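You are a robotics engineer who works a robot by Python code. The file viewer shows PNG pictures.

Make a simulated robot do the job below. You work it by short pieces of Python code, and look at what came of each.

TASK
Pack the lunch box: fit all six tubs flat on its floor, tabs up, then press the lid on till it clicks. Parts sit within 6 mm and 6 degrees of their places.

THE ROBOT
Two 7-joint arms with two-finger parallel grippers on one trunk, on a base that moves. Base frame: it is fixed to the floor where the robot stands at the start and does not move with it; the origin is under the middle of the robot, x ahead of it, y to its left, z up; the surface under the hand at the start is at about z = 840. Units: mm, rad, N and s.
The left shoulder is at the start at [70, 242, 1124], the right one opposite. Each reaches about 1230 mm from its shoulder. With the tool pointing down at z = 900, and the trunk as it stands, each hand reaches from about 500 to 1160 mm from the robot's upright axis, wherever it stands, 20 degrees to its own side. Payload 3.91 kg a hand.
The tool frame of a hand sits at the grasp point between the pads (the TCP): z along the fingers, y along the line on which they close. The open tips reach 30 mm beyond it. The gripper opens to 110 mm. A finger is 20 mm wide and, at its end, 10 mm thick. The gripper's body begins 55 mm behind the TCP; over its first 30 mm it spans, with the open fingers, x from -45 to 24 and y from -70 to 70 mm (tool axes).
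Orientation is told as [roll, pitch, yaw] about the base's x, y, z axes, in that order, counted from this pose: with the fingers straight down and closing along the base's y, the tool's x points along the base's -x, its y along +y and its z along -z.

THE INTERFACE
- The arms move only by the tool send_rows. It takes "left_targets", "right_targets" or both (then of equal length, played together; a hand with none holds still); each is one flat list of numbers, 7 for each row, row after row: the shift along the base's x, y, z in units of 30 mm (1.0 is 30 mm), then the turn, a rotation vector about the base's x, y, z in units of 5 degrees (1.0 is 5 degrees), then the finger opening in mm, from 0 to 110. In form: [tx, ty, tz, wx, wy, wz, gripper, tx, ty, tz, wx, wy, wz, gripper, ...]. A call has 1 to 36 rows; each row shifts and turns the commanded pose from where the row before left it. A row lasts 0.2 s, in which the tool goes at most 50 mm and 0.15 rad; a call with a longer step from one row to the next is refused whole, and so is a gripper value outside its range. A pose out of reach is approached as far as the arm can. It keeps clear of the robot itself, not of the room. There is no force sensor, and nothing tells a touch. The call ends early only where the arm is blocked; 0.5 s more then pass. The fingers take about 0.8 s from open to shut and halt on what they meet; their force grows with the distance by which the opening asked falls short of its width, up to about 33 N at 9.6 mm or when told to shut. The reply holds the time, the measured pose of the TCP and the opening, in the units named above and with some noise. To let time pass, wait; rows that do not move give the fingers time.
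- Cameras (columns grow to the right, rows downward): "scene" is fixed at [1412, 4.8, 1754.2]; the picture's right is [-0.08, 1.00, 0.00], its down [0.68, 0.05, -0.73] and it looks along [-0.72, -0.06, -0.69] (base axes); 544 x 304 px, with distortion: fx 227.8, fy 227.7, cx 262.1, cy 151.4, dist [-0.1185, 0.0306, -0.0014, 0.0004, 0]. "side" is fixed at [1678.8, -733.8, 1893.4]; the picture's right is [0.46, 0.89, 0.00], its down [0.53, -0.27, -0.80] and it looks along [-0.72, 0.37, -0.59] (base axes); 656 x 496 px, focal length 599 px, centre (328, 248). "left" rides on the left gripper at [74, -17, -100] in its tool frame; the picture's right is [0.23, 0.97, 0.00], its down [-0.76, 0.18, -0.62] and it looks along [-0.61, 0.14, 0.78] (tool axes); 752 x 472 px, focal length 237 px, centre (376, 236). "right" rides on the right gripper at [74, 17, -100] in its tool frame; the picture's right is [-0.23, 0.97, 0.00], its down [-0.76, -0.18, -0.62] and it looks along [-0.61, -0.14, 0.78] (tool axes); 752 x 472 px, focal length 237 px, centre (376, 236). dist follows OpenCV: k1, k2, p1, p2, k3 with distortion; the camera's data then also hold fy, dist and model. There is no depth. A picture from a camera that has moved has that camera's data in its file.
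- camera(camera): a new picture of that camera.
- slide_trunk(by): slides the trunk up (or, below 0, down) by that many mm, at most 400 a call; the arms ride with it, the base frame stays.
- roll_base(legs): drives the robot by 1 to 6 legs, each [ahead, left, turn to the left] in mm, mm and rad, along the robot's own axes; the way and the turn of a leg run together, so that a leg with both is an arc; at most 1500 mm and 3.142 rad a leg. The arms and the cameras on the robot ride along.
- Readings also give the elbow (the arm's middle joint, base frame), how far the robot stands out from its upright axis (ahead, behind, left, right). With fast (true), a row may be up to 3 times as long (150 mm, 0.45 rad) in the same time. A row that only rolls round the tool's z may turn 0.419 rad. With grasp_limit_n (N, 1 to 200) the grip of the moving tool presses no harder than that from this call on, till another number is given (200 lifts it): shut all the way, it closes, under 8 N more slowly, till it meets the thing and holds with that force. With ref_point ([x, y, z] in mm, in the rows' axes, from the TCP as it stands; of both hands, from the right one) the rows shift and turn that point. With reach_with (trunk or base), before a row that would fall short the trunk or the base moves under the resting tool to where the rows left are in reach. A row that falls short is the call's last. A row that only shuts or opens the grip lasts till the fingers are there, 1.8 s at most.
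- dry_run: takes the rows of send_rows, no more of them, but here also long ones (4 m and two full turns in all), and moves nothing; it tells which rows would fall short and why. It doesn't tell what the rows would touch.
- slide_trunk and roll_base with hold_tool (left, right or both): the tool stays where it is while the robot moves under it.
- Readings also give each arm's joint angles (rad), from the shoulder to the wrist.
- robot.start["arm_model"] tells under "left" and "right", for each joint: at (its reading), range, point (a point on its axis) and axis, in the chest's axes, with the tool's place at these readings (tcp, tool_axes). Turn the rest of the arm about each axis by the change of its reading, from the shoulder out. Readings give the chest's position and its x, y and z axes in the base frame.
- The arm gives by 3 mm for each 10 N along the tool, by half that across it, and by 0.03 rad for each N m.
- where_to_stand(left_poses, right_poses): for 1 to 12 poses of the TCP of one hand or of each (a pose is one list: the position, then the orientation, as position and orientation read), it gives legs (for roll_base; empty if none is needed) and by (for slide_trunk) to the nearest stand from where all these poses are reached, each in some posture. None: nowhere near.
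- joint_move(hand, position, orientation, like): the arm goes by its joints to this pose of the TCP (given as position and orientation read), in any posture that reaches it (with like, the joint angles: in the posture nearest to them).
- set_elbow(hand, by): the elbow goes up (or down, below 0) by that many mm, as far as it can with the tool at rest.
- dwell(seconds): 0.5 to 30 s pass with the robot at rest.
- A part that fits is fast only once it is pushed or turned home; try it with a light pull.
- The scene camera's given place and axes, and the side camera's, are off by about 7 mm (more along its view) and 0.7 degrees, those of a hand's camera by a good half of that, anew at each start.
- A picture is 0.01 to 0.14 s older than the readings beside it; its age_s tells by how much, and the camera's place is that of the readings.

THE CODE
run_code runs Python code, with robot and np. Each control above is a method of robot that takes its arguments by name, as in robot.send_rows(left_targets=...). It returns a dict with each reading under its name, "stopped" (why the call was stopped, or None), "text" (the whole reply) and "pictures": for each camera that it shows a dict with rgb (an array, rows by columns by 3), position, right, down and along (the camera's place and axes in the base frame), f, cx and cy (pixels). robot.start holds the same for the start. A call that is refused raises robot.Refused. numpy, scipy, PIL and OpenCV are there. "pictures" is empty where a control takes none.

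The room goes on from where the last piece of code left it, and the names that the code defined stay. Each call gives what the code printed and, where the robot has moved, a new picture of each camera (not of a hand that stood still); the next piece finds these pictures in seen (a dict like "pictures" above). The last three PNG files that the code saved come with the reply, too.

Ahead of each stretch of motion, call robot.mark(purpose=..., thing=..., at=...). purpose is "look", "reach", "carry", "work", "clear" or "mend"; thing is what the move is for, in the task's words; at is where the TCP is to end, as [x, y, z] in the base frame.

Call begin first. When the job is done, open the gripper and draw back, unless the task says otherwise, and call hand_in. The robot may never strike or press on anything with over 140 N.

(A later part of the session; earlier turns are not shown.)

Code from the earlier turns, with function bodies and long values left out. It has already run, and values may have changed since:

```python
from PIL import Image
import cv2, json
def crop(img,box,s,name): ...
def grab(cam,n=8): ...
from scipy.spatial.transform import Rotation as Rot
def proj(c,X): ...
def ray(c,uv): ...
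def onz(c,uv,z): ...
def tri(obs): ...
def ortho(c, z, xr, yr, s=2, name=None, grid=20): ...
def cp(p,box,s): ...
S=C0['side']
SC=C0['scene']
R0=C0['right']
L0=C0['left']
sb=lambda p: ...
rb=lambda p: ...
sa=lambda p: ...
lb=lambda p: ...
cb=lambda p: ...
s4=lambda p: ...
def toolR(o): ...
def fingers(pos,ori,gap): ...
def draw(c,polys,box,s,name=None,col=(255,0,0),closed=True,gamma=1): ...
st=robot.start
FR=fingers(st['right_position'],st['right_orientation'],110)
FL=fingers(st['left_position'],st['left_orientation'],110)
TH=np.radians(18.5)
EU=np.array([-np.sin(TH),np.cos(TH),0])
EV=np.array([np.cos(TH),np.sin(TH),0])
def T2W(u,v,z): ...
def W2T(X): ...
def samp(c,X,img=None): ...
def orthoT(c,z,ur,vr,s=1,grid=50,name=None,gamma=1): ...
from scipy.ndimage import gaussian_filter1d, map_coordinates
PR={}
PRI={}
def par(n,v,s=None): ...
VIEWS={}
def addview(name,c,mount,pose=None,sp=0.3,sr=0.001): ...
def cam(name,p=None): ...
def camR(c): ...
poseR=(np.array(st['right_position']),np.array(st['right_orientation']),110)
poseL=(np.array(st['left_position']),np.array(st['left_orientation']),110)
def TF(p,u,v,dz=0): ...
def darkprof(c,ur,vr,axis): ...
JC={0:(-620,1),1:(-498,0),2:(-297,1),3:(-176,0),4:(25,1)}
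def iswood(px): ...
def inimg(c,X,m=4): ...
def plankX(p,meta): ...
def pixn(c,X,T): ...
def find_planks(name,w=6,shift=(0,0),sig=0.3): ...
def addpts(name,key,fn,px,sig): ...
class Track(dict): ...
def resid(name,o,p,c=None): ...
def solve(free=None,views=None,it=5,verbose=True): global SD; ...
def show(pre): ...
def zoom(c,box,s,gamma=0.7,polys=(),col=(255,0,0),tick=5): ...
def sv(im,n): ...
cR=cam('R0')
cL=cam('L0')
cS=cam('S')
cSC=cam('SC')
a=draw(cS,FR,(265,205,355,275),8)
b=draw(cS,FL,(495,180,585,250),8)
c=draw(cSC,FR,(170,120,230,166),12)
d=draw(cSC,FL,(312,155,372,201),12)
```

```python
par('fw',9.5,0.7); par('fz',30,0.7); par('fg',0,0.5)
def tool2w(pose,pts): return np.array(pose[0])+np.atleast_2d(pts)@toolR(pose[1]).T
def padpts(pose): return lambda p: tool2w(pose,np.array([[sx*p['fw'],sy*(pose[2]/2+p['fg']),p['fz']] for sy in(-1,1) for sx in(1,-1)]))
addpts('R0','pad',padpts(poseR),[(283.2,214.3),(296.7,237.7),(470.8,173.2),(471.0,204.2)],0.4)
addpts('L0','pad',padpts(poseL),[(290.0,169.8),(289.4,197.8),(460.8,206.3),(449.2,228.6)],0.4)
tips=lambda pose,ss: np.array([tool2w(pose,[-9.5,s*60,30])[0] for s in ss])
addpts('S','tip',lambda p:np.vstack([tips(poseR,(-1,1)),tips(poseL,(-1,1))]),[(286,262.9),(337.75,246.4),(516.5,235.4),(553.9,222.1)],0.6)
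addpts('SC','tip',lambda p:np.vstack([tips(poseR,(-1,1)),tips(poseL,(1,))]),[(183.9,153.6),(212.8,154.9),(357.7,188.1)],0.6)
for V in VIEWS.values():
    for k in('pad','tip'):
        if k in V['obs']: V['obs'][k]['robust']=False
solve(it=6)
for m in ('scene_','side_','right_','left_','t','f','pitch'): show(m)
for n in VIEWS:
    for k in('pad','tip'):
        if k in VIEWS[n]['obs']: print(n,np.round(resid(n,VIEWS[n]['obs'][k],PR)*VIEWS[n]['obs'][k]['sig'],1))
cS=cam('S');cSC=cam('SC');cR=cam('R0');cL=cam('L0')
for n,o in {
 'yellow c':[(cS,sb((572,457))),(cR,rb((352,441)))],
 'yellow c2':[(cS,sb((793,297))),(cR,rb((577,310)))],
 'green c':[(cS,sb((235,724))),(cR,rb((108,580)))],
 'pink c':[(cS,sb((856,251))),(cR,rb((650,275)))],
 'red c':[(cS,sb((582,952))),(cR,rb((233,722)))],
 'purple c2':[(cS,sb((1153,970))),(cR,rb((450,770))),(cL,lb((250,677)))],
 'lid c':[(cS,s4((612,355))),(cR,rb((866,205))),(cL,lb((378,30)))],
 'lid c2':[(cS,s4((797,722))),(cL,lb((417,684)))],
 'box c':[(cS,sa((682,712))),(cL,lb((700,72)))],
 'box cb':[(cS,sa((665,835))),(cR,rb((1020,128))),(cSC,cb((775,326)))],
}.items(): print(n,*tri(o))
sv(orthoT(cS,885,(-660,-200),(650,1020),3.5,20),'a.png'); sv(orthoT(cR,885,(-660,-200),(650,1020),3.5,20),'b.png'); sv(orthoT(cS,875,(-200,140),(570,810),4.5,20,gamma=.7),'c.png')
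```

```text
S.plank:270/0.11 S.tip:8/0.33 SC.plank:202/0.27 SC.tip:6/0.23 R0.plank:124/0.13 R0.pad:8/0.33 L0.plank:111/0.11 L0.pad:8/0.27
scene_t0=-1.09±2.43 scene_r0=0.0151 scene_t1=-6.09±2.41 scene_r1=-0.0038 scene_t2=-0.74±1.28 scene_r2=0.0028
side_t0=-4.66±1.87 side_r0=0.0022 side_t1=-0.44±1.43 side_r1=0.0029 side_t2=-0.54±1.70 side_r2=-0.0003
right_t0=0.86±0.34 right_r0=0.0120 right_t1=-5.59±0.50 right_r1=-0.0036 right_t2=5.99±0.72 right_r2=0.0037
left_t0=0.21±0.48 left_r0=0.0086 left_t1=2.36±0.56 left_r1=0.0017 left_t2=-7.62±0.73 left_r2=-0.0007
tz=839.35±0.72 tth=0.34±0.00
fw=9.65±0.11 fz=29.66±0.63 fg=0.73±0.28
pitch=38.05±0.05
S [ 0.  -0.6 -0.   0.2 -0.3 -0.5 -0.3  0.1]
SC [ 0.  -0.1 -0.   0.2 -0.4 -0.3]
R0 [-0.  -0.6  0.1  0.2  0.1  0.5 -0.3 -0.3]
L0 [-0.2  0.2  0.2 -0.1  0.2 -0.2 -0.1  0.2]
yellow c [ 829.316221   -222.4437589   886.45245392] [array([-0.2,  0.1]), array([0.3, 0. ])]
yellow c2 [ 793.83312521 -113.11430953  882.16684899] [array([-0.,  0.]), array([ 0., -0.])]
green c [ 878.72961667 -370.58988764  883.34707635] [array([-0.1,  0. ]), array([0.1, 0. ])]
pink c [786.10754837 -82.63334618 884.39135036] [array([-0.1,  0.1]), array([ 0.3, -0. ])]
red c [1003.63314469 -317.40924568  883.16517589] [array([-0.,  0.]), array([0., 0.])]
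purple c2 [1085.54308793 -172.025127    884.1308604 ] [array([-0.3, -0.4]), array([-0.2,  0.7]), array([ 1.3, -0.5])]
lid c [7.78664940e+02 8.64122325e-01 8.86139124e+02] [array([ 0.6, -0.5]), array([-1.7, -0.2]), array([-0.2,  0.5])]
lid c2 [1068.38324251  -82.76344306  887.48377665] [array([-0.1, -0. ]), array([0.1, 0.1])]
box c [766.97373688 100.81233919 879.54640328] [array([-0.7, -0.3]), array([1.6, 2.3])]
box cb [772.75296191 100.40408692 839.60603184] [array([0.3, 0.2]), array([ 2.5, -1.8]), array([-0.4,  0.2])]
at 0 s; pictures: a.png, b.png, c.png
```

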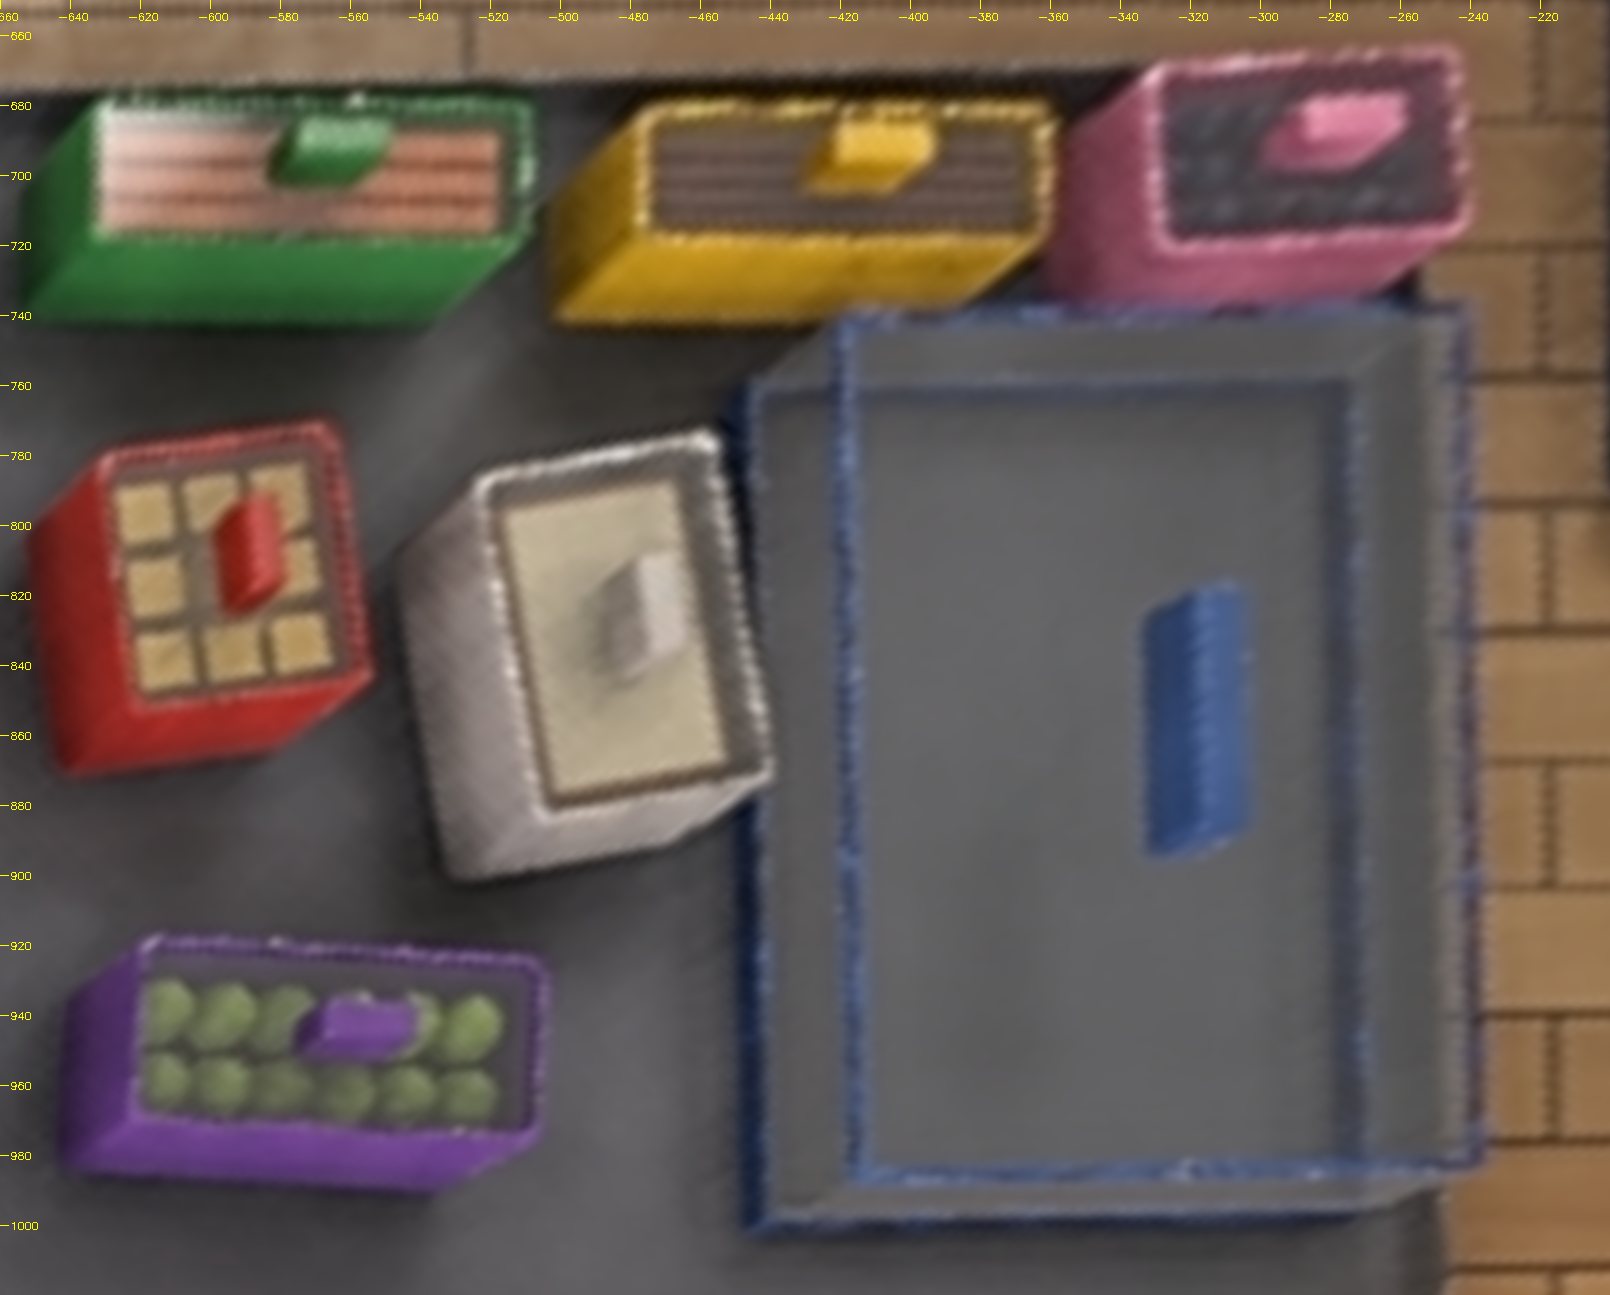

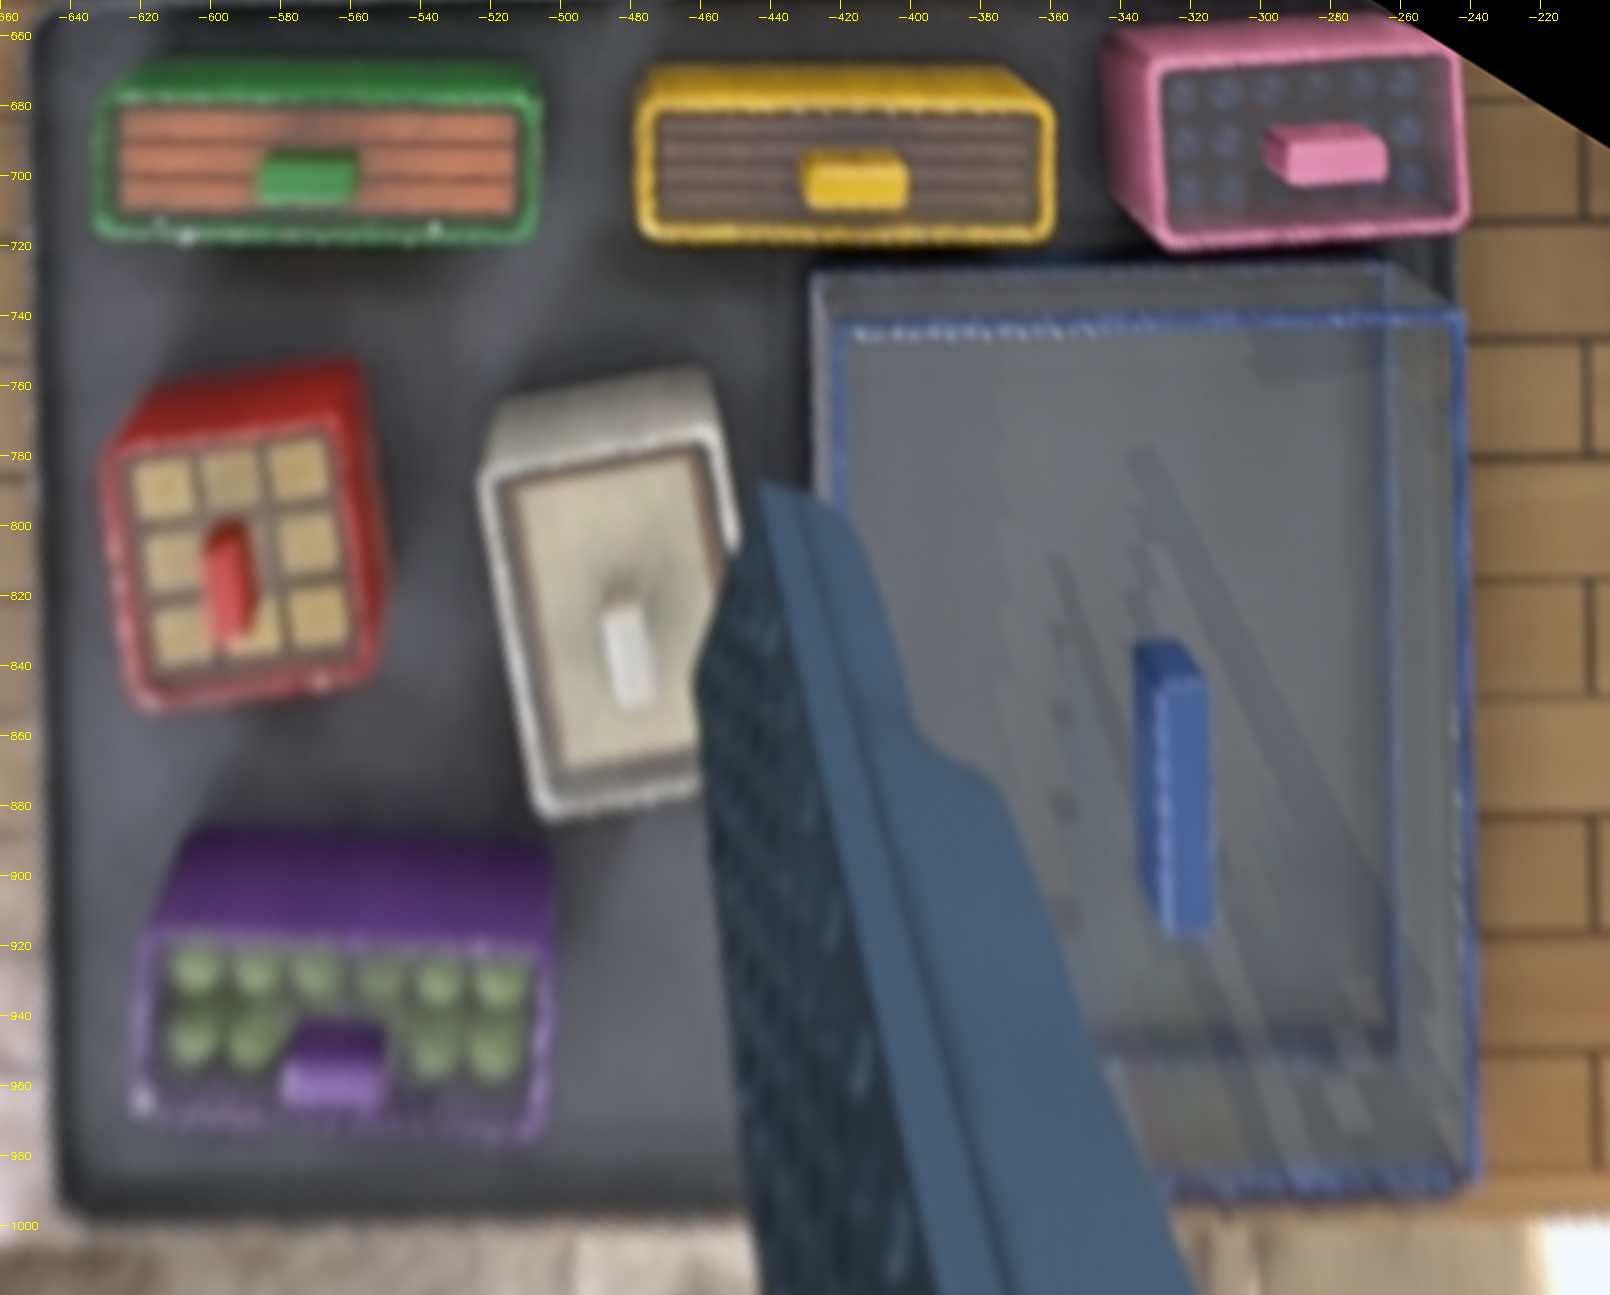

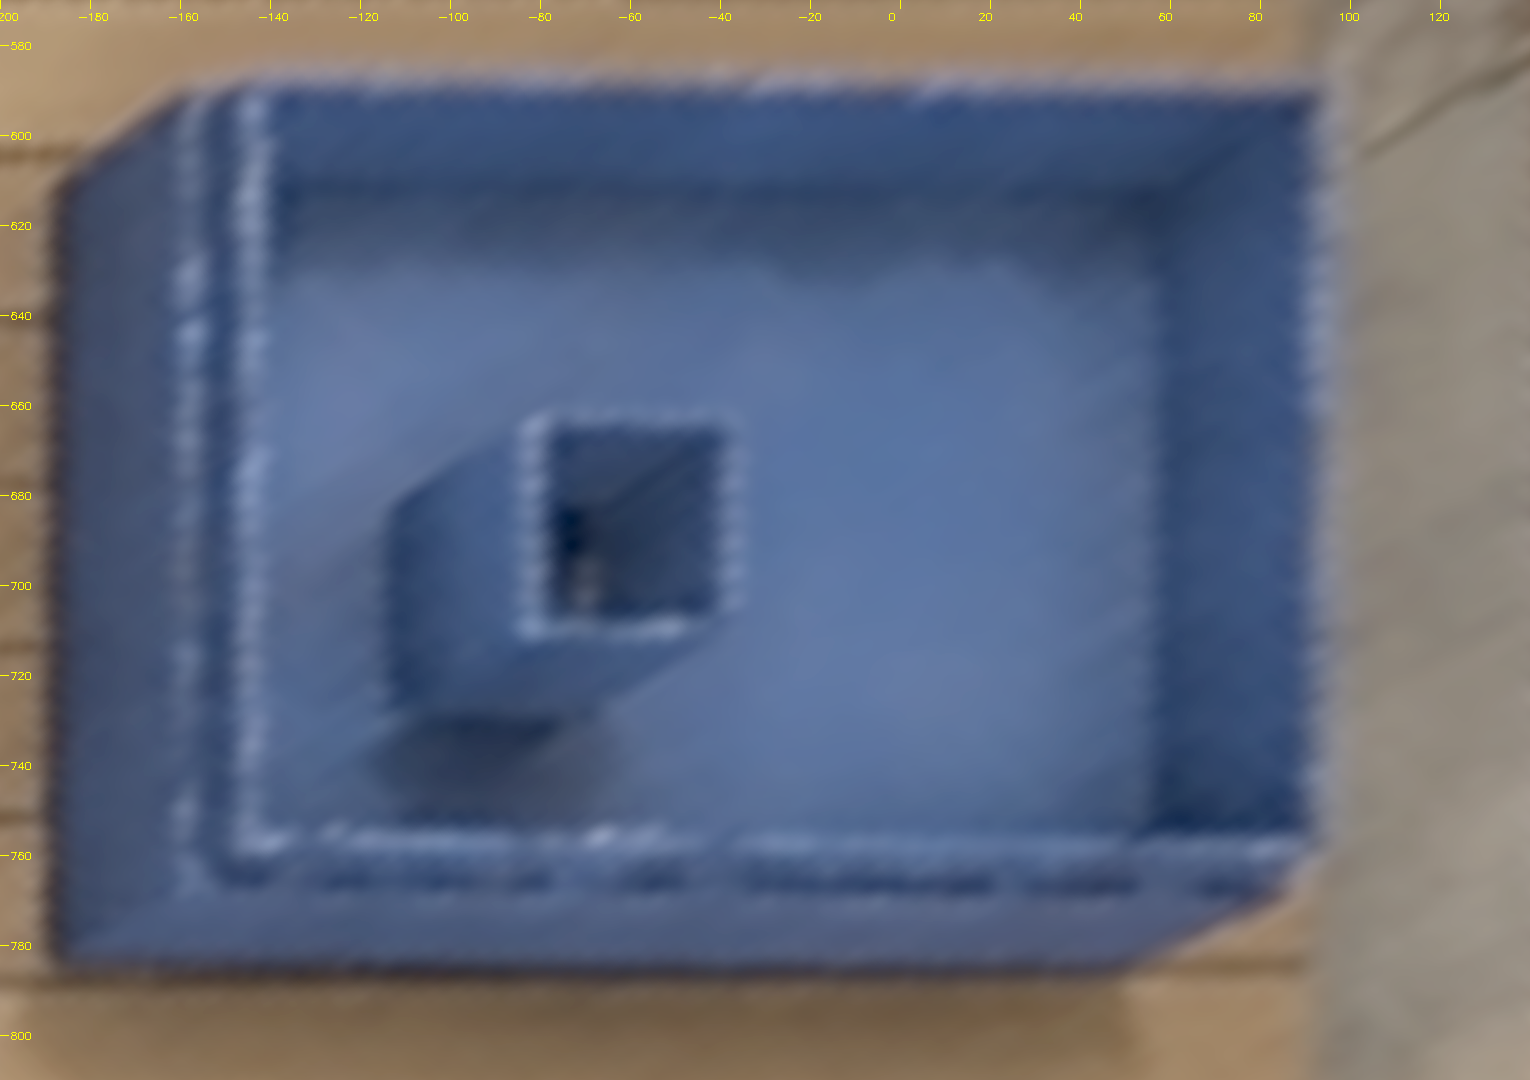

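```python
import itertools
dims=dict(green=(127,43),yellow=(119,41),pink=(90,54),red=(75,70),white=(101,70),purple=(117,56))
def search(dims,BL,BW,well,tol):
    sols=[]
    def ok(r,pl):
        if r[2]>BL+1e-6 or r[3]>BW+1e-6: return False
        return all(r[0]>=q[2]-1e-6 or r[2]<=q[0]+1e-6 or r[1]>=q[3]-1e-6 or r[3]<=q[1]+1e-6 for q in pl.values())
    seen_=set()
    def rec(pl,left):
        key=frozenset(pl.items())
        if key in seen_: return
        seen_.add(key)
        if not left: sols.append(dict(pl)); return
        xs={0}|{q[2] for q in pl.values()}; ys={0}|{q[3] for q in pl.values()}
        for n in left:
            for a,b in (dims[n],dims[n][::-1]):
                for x in xs:
                    for y in ys:
                        r=(x,y,x+a-tol,y+b-tol)
                        if ok(r,pl): rec({**pl,n:r},left-{n})
    rec({'well':well},frozenset(dims)); return sols
for tol in (0,1.5):
    sols=search(dims,235,167,(58,73,106,122),tol); print('tol',tol,len(sols)); got=set()
    for s in sols:
        k=tuple((n,round((s[n][0]+s[n][2])/2/25),round((s[n][1]+s[n][3])/2/25),s[n][2]-s[n][0]>s[n][3]-s[n][1]) for n in dims)
        if k not in got: got.add(k); print({n:s[n] for n in dims})
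print('bottle base',tri([(cS,np.array([557,217])),(cSC,np.array([386,181]))]))
sv(zoom(cS,(470,60,656,300),5,tick=10),'a.png'); sv(zoom(cSC,(330,90,500,230),6,tick=10),'b.png')
```

```text
tol 0 8
{'green': (106, 0, 233, 43), 'yellow': (54, 122, 173, 163), 'pink': (0, 70, 54, 160), 'red': (106, 43, 176, 118), 'white': (0, 0, 101, 70), 'purple': (176, 43, 232, 160)}
{'green': (106, 70, 233, 113), 'yellow': (0, 122, 119, 163), 'pink': (119, 113, 209, 167), 'red': (157, 0, 232, 70), 'white': (56, 0, 157, 70), 'purple': (0, 0, 56, 117)}
{'green': (106, 70, 233, 113), 'yellow': (0, 122, 119, 163), 'pink': (131, 113, 221, 167), 'red': (56, 0, 131, 70), 'white': (131, 0, 232, 70), 'purple': (0, 0, 56, 117)}
{'green': (0, 122, 127, 165), 'yellow': (106, 70, 225, 111), 'pink': (127, 111, 217, 165), 'red': (157, 0, 232, 70), 'white': (56, 0, 157, 70), 'purple': (0, 0, 56, 117)}
{'green': (0, 122, 127, 165), 'yellow': (106, 70, 225, 111), 'pink': (131, 111, 221, 165), 'red': (56, 0, 131, 70), 'white': (131, 0, 232, 70), 'purple': (0, 0, 56, 117)}
tol 1.5 17
{'green': (52.5, 122, 178.0, 163.5), 'yellow': (106, 0, 223.5, 39.5), 'pink': (0, 68.5, 52.5, 157.0), 'red': (106, 39.5, 179.5, 108.0), 'white': (0, 0, 99.5, 68.5), 'purple': (179.5, 39.5, 234.0, 155.0)}
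{'green': (52.5, 122, 178.0, 163.5), 'yellow': (106, 0, 223.5, 39.5), 'pink': (0, 68.5, 52.5, 157.0), 'red': (106, 39.5, 174.5, 113.0), 'white': (0, 0, 99.5, 68.5), 'purple': (178.0, 39.5, 232.5, 155.0)}
{'green': (52.5, 122, 178.0, 163.5), 'yellow': (99.5, 0, 217.0, 39.5), 'pink': (0, 68.5, 52.5, 157.0), 'red': (106, 39.5, 179.5, 108.0), 'white': (0, 0, 99.5, 68.5), 'purple': (179.5, 39.5, 234.0, 155.0)}
{'green': (52.5, 122, 178.0, 163.5), 'yellow': (99.5, 0, 217.0, 39.5), 'pink': (0, 68.5, 52.5, 157.0), 'red': (106, 39.5, 174.5, 113.0), 'white': (0, 0, 99.5, 68.5), 'purple': (178.0, 39.5, 232.5, 155.0)}
{'green': (106, 0, 231.5, 41.5), 'yellow': (52.5, 122, 170.0, 161.5), 'pink': (0, 68.5, 52.5, 157.0), 'red': (106, 41.5, 179.5, 110.0), 'white': (0, 0, 99.5, 68.5), 'purple': (179.5, 41.5, 234.0, 157.0)}
{'green': (106, 0, 231.5, 41.5), 'yellow': (52.5, 122, 170.0, 161.5), 'pink': (0, 68.5, 52.5, 157.0), 'red': (106, 41.5, 174.5, 115.0), 'white': (0, 0, 99.5, 68.5), 'purple': (174.5, 41.5, 229.0, 157.0)}
{'green': (99.5, 0, 225.0, 41.5), 'yellow': (52.5, 122, 170.0, 161.5), 'pink': (0, 68.5, 52.5, 157.0), 'red': (106, 41.5, 179.5, 110.0), 'white': (0, 0, 99.5, 68.5), 'purple': (179.5, 41.5, 234.0, 157.0)}
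{'green': (99.5, 0, 225.0, 41.5), 'yellow': (52.5, 122, 170.0, 161.5), 'pink': (0, 68.5, 52.5, 157.0), 'red': (106, 41.5, 174.5, 115.0), 'white': (0, 0, 99.5, 68.5), 'purple': (174.5, 41.5, 229.0, 157.0)}
{'green': (106, 68.5, 231.5, 110.0), 'yellow': (0, 122, 117.5, 161.5), 'pink': (0, 0, 52.5, 88.5), 'red': (152.0, 0, 225.5, 68.5), 'white': (52.5, 0, 152.0, 68.5), 'purple': (117.5, 110.0, 233.0, 164.5)}
{'green': (106, 68.5, 231.5, 110.0), 'yellow': (0, 122, 117.5, 161.5), 'pink': (0, 0, 52.5, 88.5), 'red': (52.5, 0, 126.0, 68.5), 'white': (126.0, 0, 225.5, 68.5), 'purple': (117.5, 110.0, 233.0, 164.5)}
{'green': (106, 68.5, 231.5, 110.0), 'yellow': (0, 122, 117.5, 161.5), 'pink': (117.5, 110.0, 206.0, 162.5), 'red': (154.0, 0, 227.5, 68.5), 'white': (54.5, 0, 154.0, 68.5), 'purple': (0, 0, 54.5, 115.5)}
{'green': (106, 68.5, 231.5, 110.0), 'yellow': (0, 122, 117.5, 161.5), 'pink': (128.0, 110.0, 216.5, 162.5), 'red': (54.5, 0, 128.0, 68.5), 'white': (128.0, 0, 227.5, 68.5), 'purple': (0, 0, 54.5, 115.5)}
{'green': (106, 68.5, 231.5, 110.0), 'yellow': (0, 122, 117.5, 161.5), 'pink': (117.5, 110.0, 206.0, 162.5), 'red': (54.5, 0, 128.0, 68.5), 'white': (128.0, 0, 227.5, 68.5), 'purple': (0, 0, 54.5, 115.5)}
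{'green': (0, 122, 125.5, 163.5), 'yellow': (106, 68.5, 223.5, 108.0), 'pink': (125.5, 108.0, 214.0, 160.5), 'red': (154.0, 0, 227.5, 68.5), 'white': (54.5, 0, 154.0, 68.5), 'purple': (0, 0, 54.5, 115.5)}
{'green': (0, 122, 125.5, 163.5), 'yellow': (106, 73.5, 223.5, 113.0), 'pink': (125.5, 113.0, 214.0, 165.5), 'red': (154.0, 0, 222.5, 73.5), 'white': (54.5, 0, 154.0, 68.5), 'purple': (0, 0, 54.5, 115.5)}
{'green': (0, 122, 125.5, 163.5), 'yellow': (106, 68.5, 223.5, 108.0), 'pink': (128.0, 108.0, 216.5, 160.5), 'red': (54.5, 0, 128.0, 68.5), 'white': (128.0, 0, 227.5, 68.5), 'purple': (0, 0, 54.5, 115.5)}
bottle base (array([666.01694177, 552.00657924, 917.45307096]), [array([-0.4, -0.6]), array([0.1, 0.5])])
at 0 s; pictures: a.png, b.png
```

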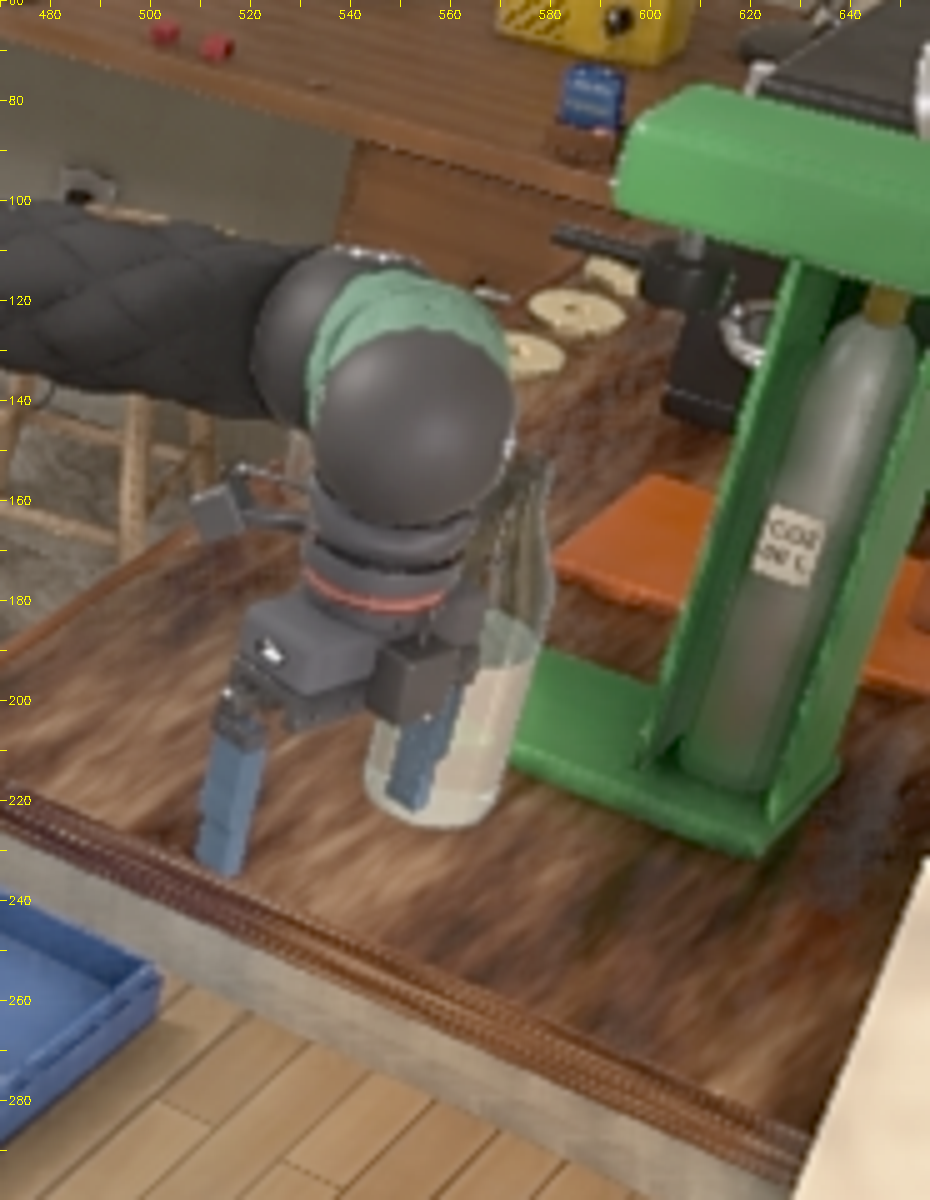

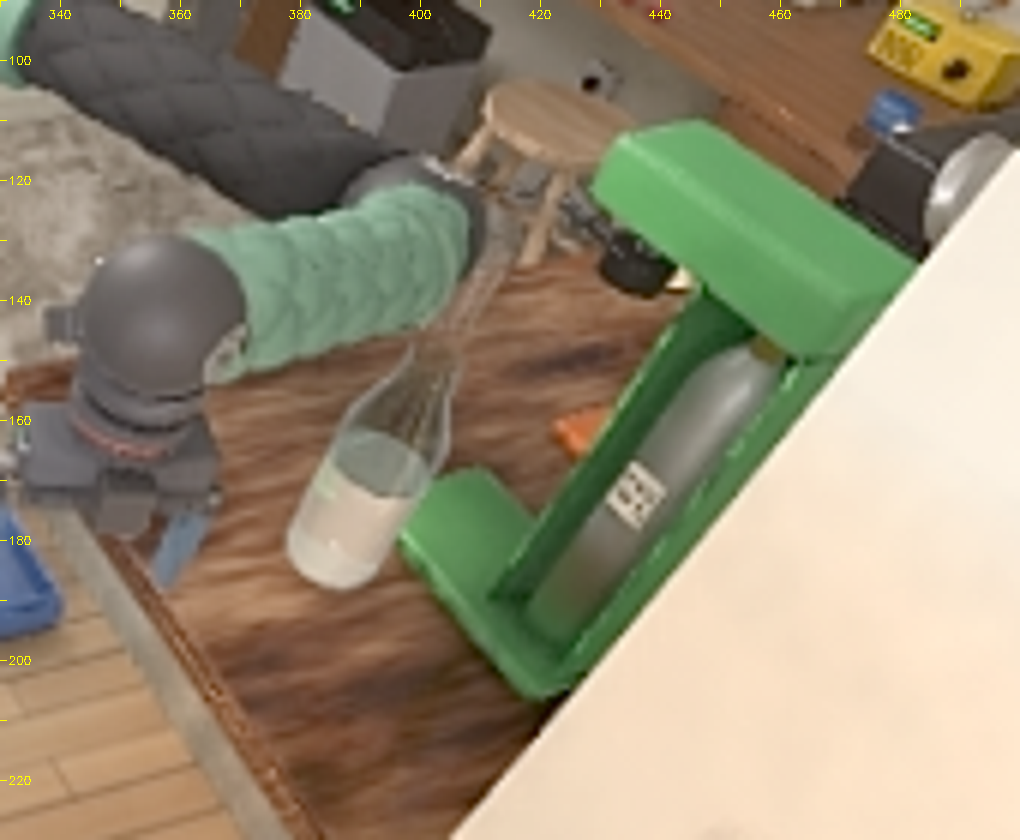

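```python
CMD={'right':np.array([765.0,-306.2,1173.5,0.,110.]),'left':np.array([830.2,265.5,1099.5,0.,110.])}  # x,y,z,yaw(deg),gap
def plan(hand,wps,v=42,w=7.8,blend=3,nmin=1):
    cur=CMD[hand].copy(); ts=[0.]; pts=[cur]
    for q in wps:
        q=list(q); vv=q.pop() if len(q)==6 else v
        q=np.array([pts[-1][i] if x is None else x for i,x in enumerate(q)],float); d=q-pts[-1]
        ts.append(ts[-1]+max(np.linalg.norm(d[:3])/vv,abs(d[3])/w,1e-3)); pts.append(q)
    ts=np.array(ts);pts=np.array(pts); n=max(int(np.ceil(ts[-1]-1e-6)),nmin); ts*=n/ts[-1]
    K=20; t=np.arange(-(blend)*K,(n+blend)*K+1)/K; tr=np.stack([np.interp(t,ts,pts[:,i]) for i in range(5)],1)
    if blend>1:
        m=(blend-1)*K; cs=np.vstack([np.zeros(5),np.cumsum(tr,0)]); out=[(cs[(k+blend)*K+1]-cs[(k+blend)*K-m])/(m+1) for k in range(1,n+blend)]
    else: out=[tr[(k+blend)*K] for k in range(1,n+1)]
    out=np.array(out); out[-1]=pts[-1]; return out
def torows(hand,tr):
    d=np.diff(np.vstack([CMD[hand],tr]),axis=0)
    return [float(x) for dd,q in zip(d,tr) for x in (dd[0]/30,dd[1]/30,dd[2]/30,0,0,dd[3]/5,np.clip(q[4],0,110))]
LAST={}
def run(right=None,left=None,dry=False,**kw):
    trs={h:t for h,t in(('right',right),('left',left)) if t is not None}; n=max(len(t) for t in trs.values())
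    trs={h:np.vstack([t]+[t[-1:]]*(n-len(t))) for h,t in trs.items()}
    args={f'{h}_targets':torows(h,t) for h,t in trs.items()}
    if dry: r=robot.dry_run(**args); print(n,'rows:',r['text']); return r
    r=robot.send_rows(**args,**kw); LAST.update(r)
    for h,t in trs.items(): CMD[h]=t[-1].copy()
    rep(r,trs); return r
def rep(r,hands=('right',)):
    if r['stopped']: print('STOPPED',r['stopped'],r['text'])
    for h in hands:
        print(f"t={r['time_s']} {h}: cmd",np.round(CMD[h],1),'meas',r[h+'_position'],np.round(np.degrees(r[h+'_orientation']),2),'gap',r[h+'_finger_gap'],'elbow',r[h+'_elbow'],'q',r[h+'_joint angles'])
Wc=T2W(-482,828,0); print(Wc)
tr=plan('right',[(Wc[0],Wc[1],985,27.5,32)]); tl=plan('left',[(625,290,1050,0,110)],nmin=len(tr)-2)
run(tr,tl,dry=True)
```

```text
[ 938.1528309  -194.36374631    0.        ]
9 rows: every row is in reach
at 0 s; pictures: scene, side
```

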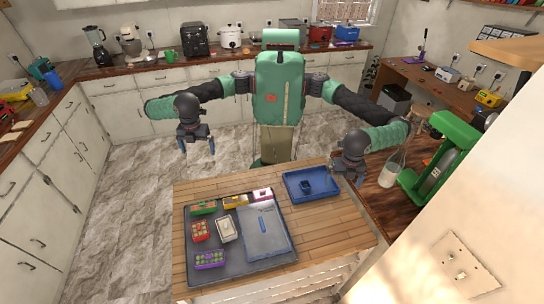

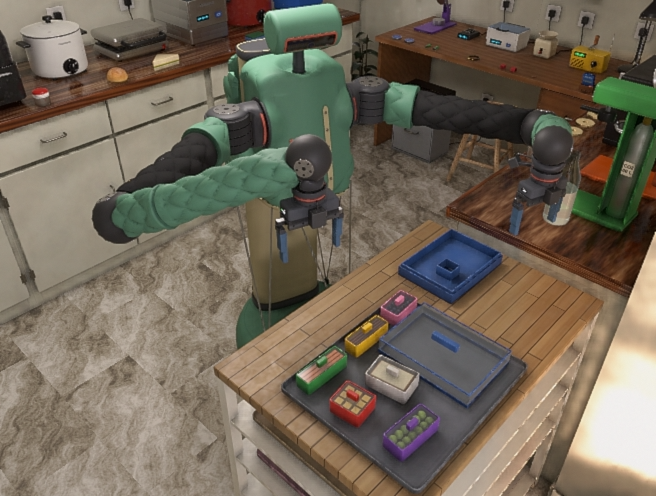

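```python
robot.mark(purpose='reach',thing='white tub',at=[938,-194,985])
tr=plan('right',[(Wc[0],Wc[1],985,27.5,32)]); tl=plan('left',[(630,280,1050,5,110)],nmin=len(tr)-2)
r=run(tr,tl)
def snap(name,camn,n=6):
    ims=[];ps=[];rs=[]
    for i in range(n):
        r=robot.camera(camera=camn); p=r['pictures'][camn]; ims.append(p['rgb'].astype(np.float32)); ps.append(p); rs.append(r)
    q=dict(ps[-1]); f=np.mean(ims,0); q['rgb']=np.clip(f+.5,0,255).astype(np.uint8)
    for k in ['position','right','down','along']: q[k]=np.mean([p[k] for p in ps],0)
    pose=None
    if camn in('left','right'):
        pose=tuple(np.mean([r[camn+k] for r in rs],0) for k in('_position','_orientation','_finger_gap'))
        print(name,'pose',np.round(pose[0],2),np.round(np.degrees(pose[1]),2),round(pose[2],2),'sd',np.round(np.std([r[camn+'_position'] for r in rs],0),2),'t',rs[-1]['time_s'])
    addview(name,q,camn,pose); VIEWS[name]['f']=f; return q
snap('R1','right'); snap('L1','left')
```

```text
t=3.1 right: cmd [ 938.2 -194.4  985.    27.5   32. ] meas [936.5, -193.9, 986.2] [ 0.17  0.11 27.56] gap 32.3 elbow [539.8, -513.1, 1144.1] q [1.593, 0.59, -1.501, 1.349, -1.573, 1.648, -2.861]
t=3.1 left: cmd [ 630.  280. 1050.    5.  110.] meas [628.3, 280.0, 1049.3] [0.11 0.11 4.81] gap 110.0 elbow [366.1, 699.0, 1140.6] q [1.576, 1.063, -1.33, 2.155, -1.442, 1.772, -1.953]
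Traceback (most recent call last):
  File "code12", line 16, in <module>
    snap('R1','right'); snap('L1','left')
    ~~~~^^^^^^^^^^^^^^
  File "code12", line 13, in snap
    pose=tuple(np.mean([r[camn+k] for r in rs],0) for k in('_position','_orientation','_finger_gap'))
  File "code12", line 13, in <genexpr>
    pose=tuple(np.mean([r[camn+k] for r in rs],0) for k in('_position','_orientation','_finger_gap'))
                        ~^^^^^^^^
KeyError: 'right_position'
at 3 s; pictures: scene, right, left, side
```

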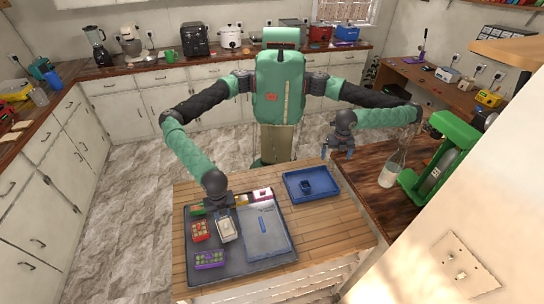

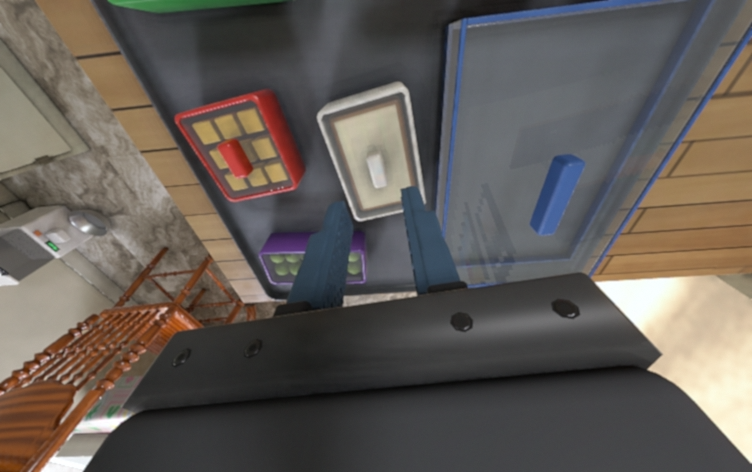

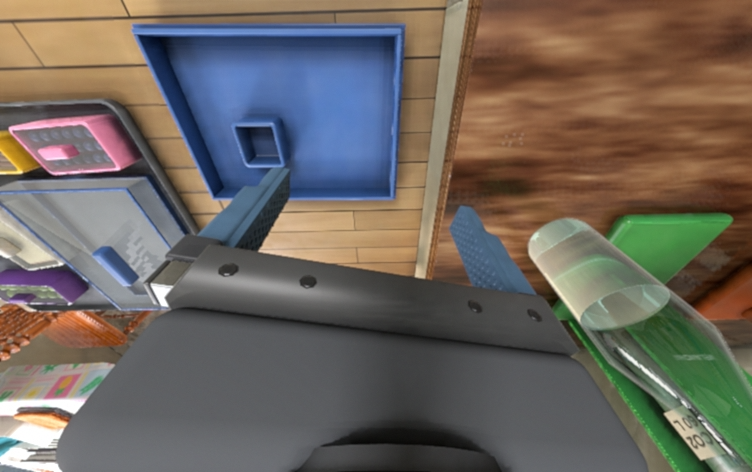

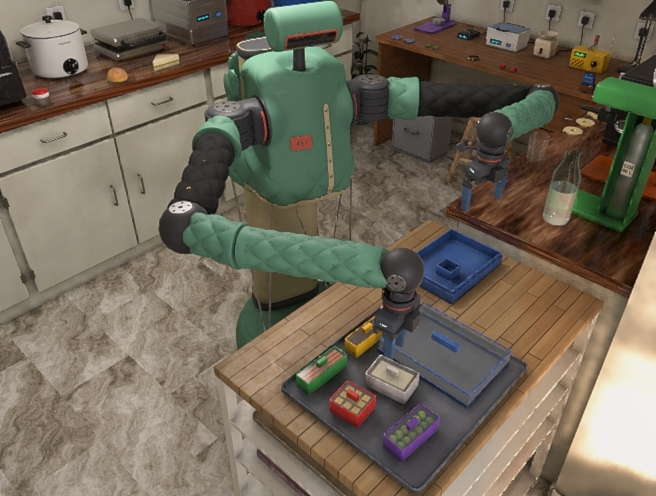

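```python
MOUNT={}
for h,c,ps in(('right',R0,poseR),('left',L0,poseL)):
    Rt=toolR(ps[1]); MOUNT[h]=(Rt.T@(c['position']-ps[0]),camR(c)@Rt); print(h,MOUNT[h])
def pose_from_cam(h,c,gap):
    t,Rm=MOUNT[h]; Rt=camR(c).T@Rm
    return (np.asarray(c['position'])-Rt@t,Rot.from_matrix(Rt@np.diag([-1.,1,-1])).as_euler('xyz'),gap)
def snap(name,camn,n=6):
    ims=[];ps=[]
    for i in range(n):
        p=robot.camera(camera=camn)['pictures'][camn]; ims.append(p['rgb'].astype(np.float32)); ps.append(p)
    q=dict(ps[-1]); f=np.mean(ims,0); q['rgb']=np.clip(f+.5,0,255).astype(np.uint8)
    for k in ['position','right','down','along']: q[k]=np.mean([p[k] for p in ps],0)
    pose=None
    if camn in('left','right'):
        pose=pose_from_cam(camn,q,LAST[camn+'_finger_gap'])
        print(name,'pose',np.round(pose[0],2),np.round(np.degrees(pose[1]),2),round(pose[2],2),'sd',np.round(np.std([p['position'] for p in ps],0),2))
    addview(name,q,camn,pose); VIEWS[name]['f']=f; return q
snap('R1','right'); snap('L1','left')
print(find_planks('R1',4),find_planks('L1',4)); solve(); print(find_planks('R1',3),find_planks('L1',3)); solve()
for m in ('right_','left_','t','f','pitch','R1','L1'): show(m)
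sv(zoom(cam('L1'),(120,10,420,215),6,gamma=.85,tick=10),'a.png'); sv(zoom(cam('R1'),(165,70,445,295),6,gamma=.85,tick=10),'b.png')
```

```text
right (array([  71.71552821,   16.92819151, -101.47176625]), array([[-0.22673538,  0.97395364,  0.00231874],
       [-0.76367995, -0.17630531, -0.62105505],
       [-0.60447002, -0.14258593,  0.78376352]]))
left (array([ 73.51761658, -17.72669111, -99.85316457]), array([[ 2.24299873e-01,  9.74520064e-01, -4.59769910e-04],
       [-7.62850695e-01,  1.75287485e-01, -6.22360920e-01],
       [-6.06422612e-01,  1.39946211e-01,  7.82730269e-01]]))
R1 pose [ 935.61 -193.72  985.63] [ 4.20e-01 -2.00e-02  2.75e+01] 32.3 sd [0. 0. 0.]
L1 pose [ 628.21  281.1  1050.59] [0.15 0.   5.13] 110.0 sd [0. 0. 0.]
(35, 0) (69, 3)
S.plank:270/0.11 S.tip:8/0.33 SC.plank:202/0.27 SC.tip:6/0.22 R0.plank:124/0.14 R0.pad:8/0.35 L0.plank:111/0.10 L0.pad:8/0.33 R1.plank:35/0.10 L1.plank:69/0.11
(36, 1) (75, 3)
S.plank:270/0.12 S.tip:8/0.33 SC.plank:202/0.27 SC.tip:6/0.24 R0.plank:124/0.13 R0.pad:8/0.33 L0.plank:111/0.10 L0.pad:8/0.31 R1.plank:36/0.14 L1.plank:75/0.11
right_t0=0.63±0.31 right_r0=0.0120 right_t1=-5.23±0.45 right_r1=-0.0050 right_t2=5.98±0.64 right_r2=0.0028
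left_t0=-0.20±0.34 left_r0=0.0101 left_t1=2.27±0.48 left_r1=0.0017 left_t2=-7.54±0.66 left_r2=0.0017
tz=839.17±0.66 tth=0.34±0.00
fw=9.66±0.11 fz=29.81±0.62 fg=0.81±0.27
pitch=38.05±0.04
R1_vt0=-0.23±0.28 R1_vr0=-0.0011 R1_vt1=0.24±0.26 R1_vr1=-0.0013 R1_vt2=0.15±0.27 R1_vr2=-0.0008
L1_vt0=-0.19±0.27 L1_vr0=0.0005 L1_vt1=-0.15±0.27 L1_vr1=-0.0011 L1_vt2=0.0459 L1_vr2=0.0014
at 3 s; pictures: a.png, b.png
```

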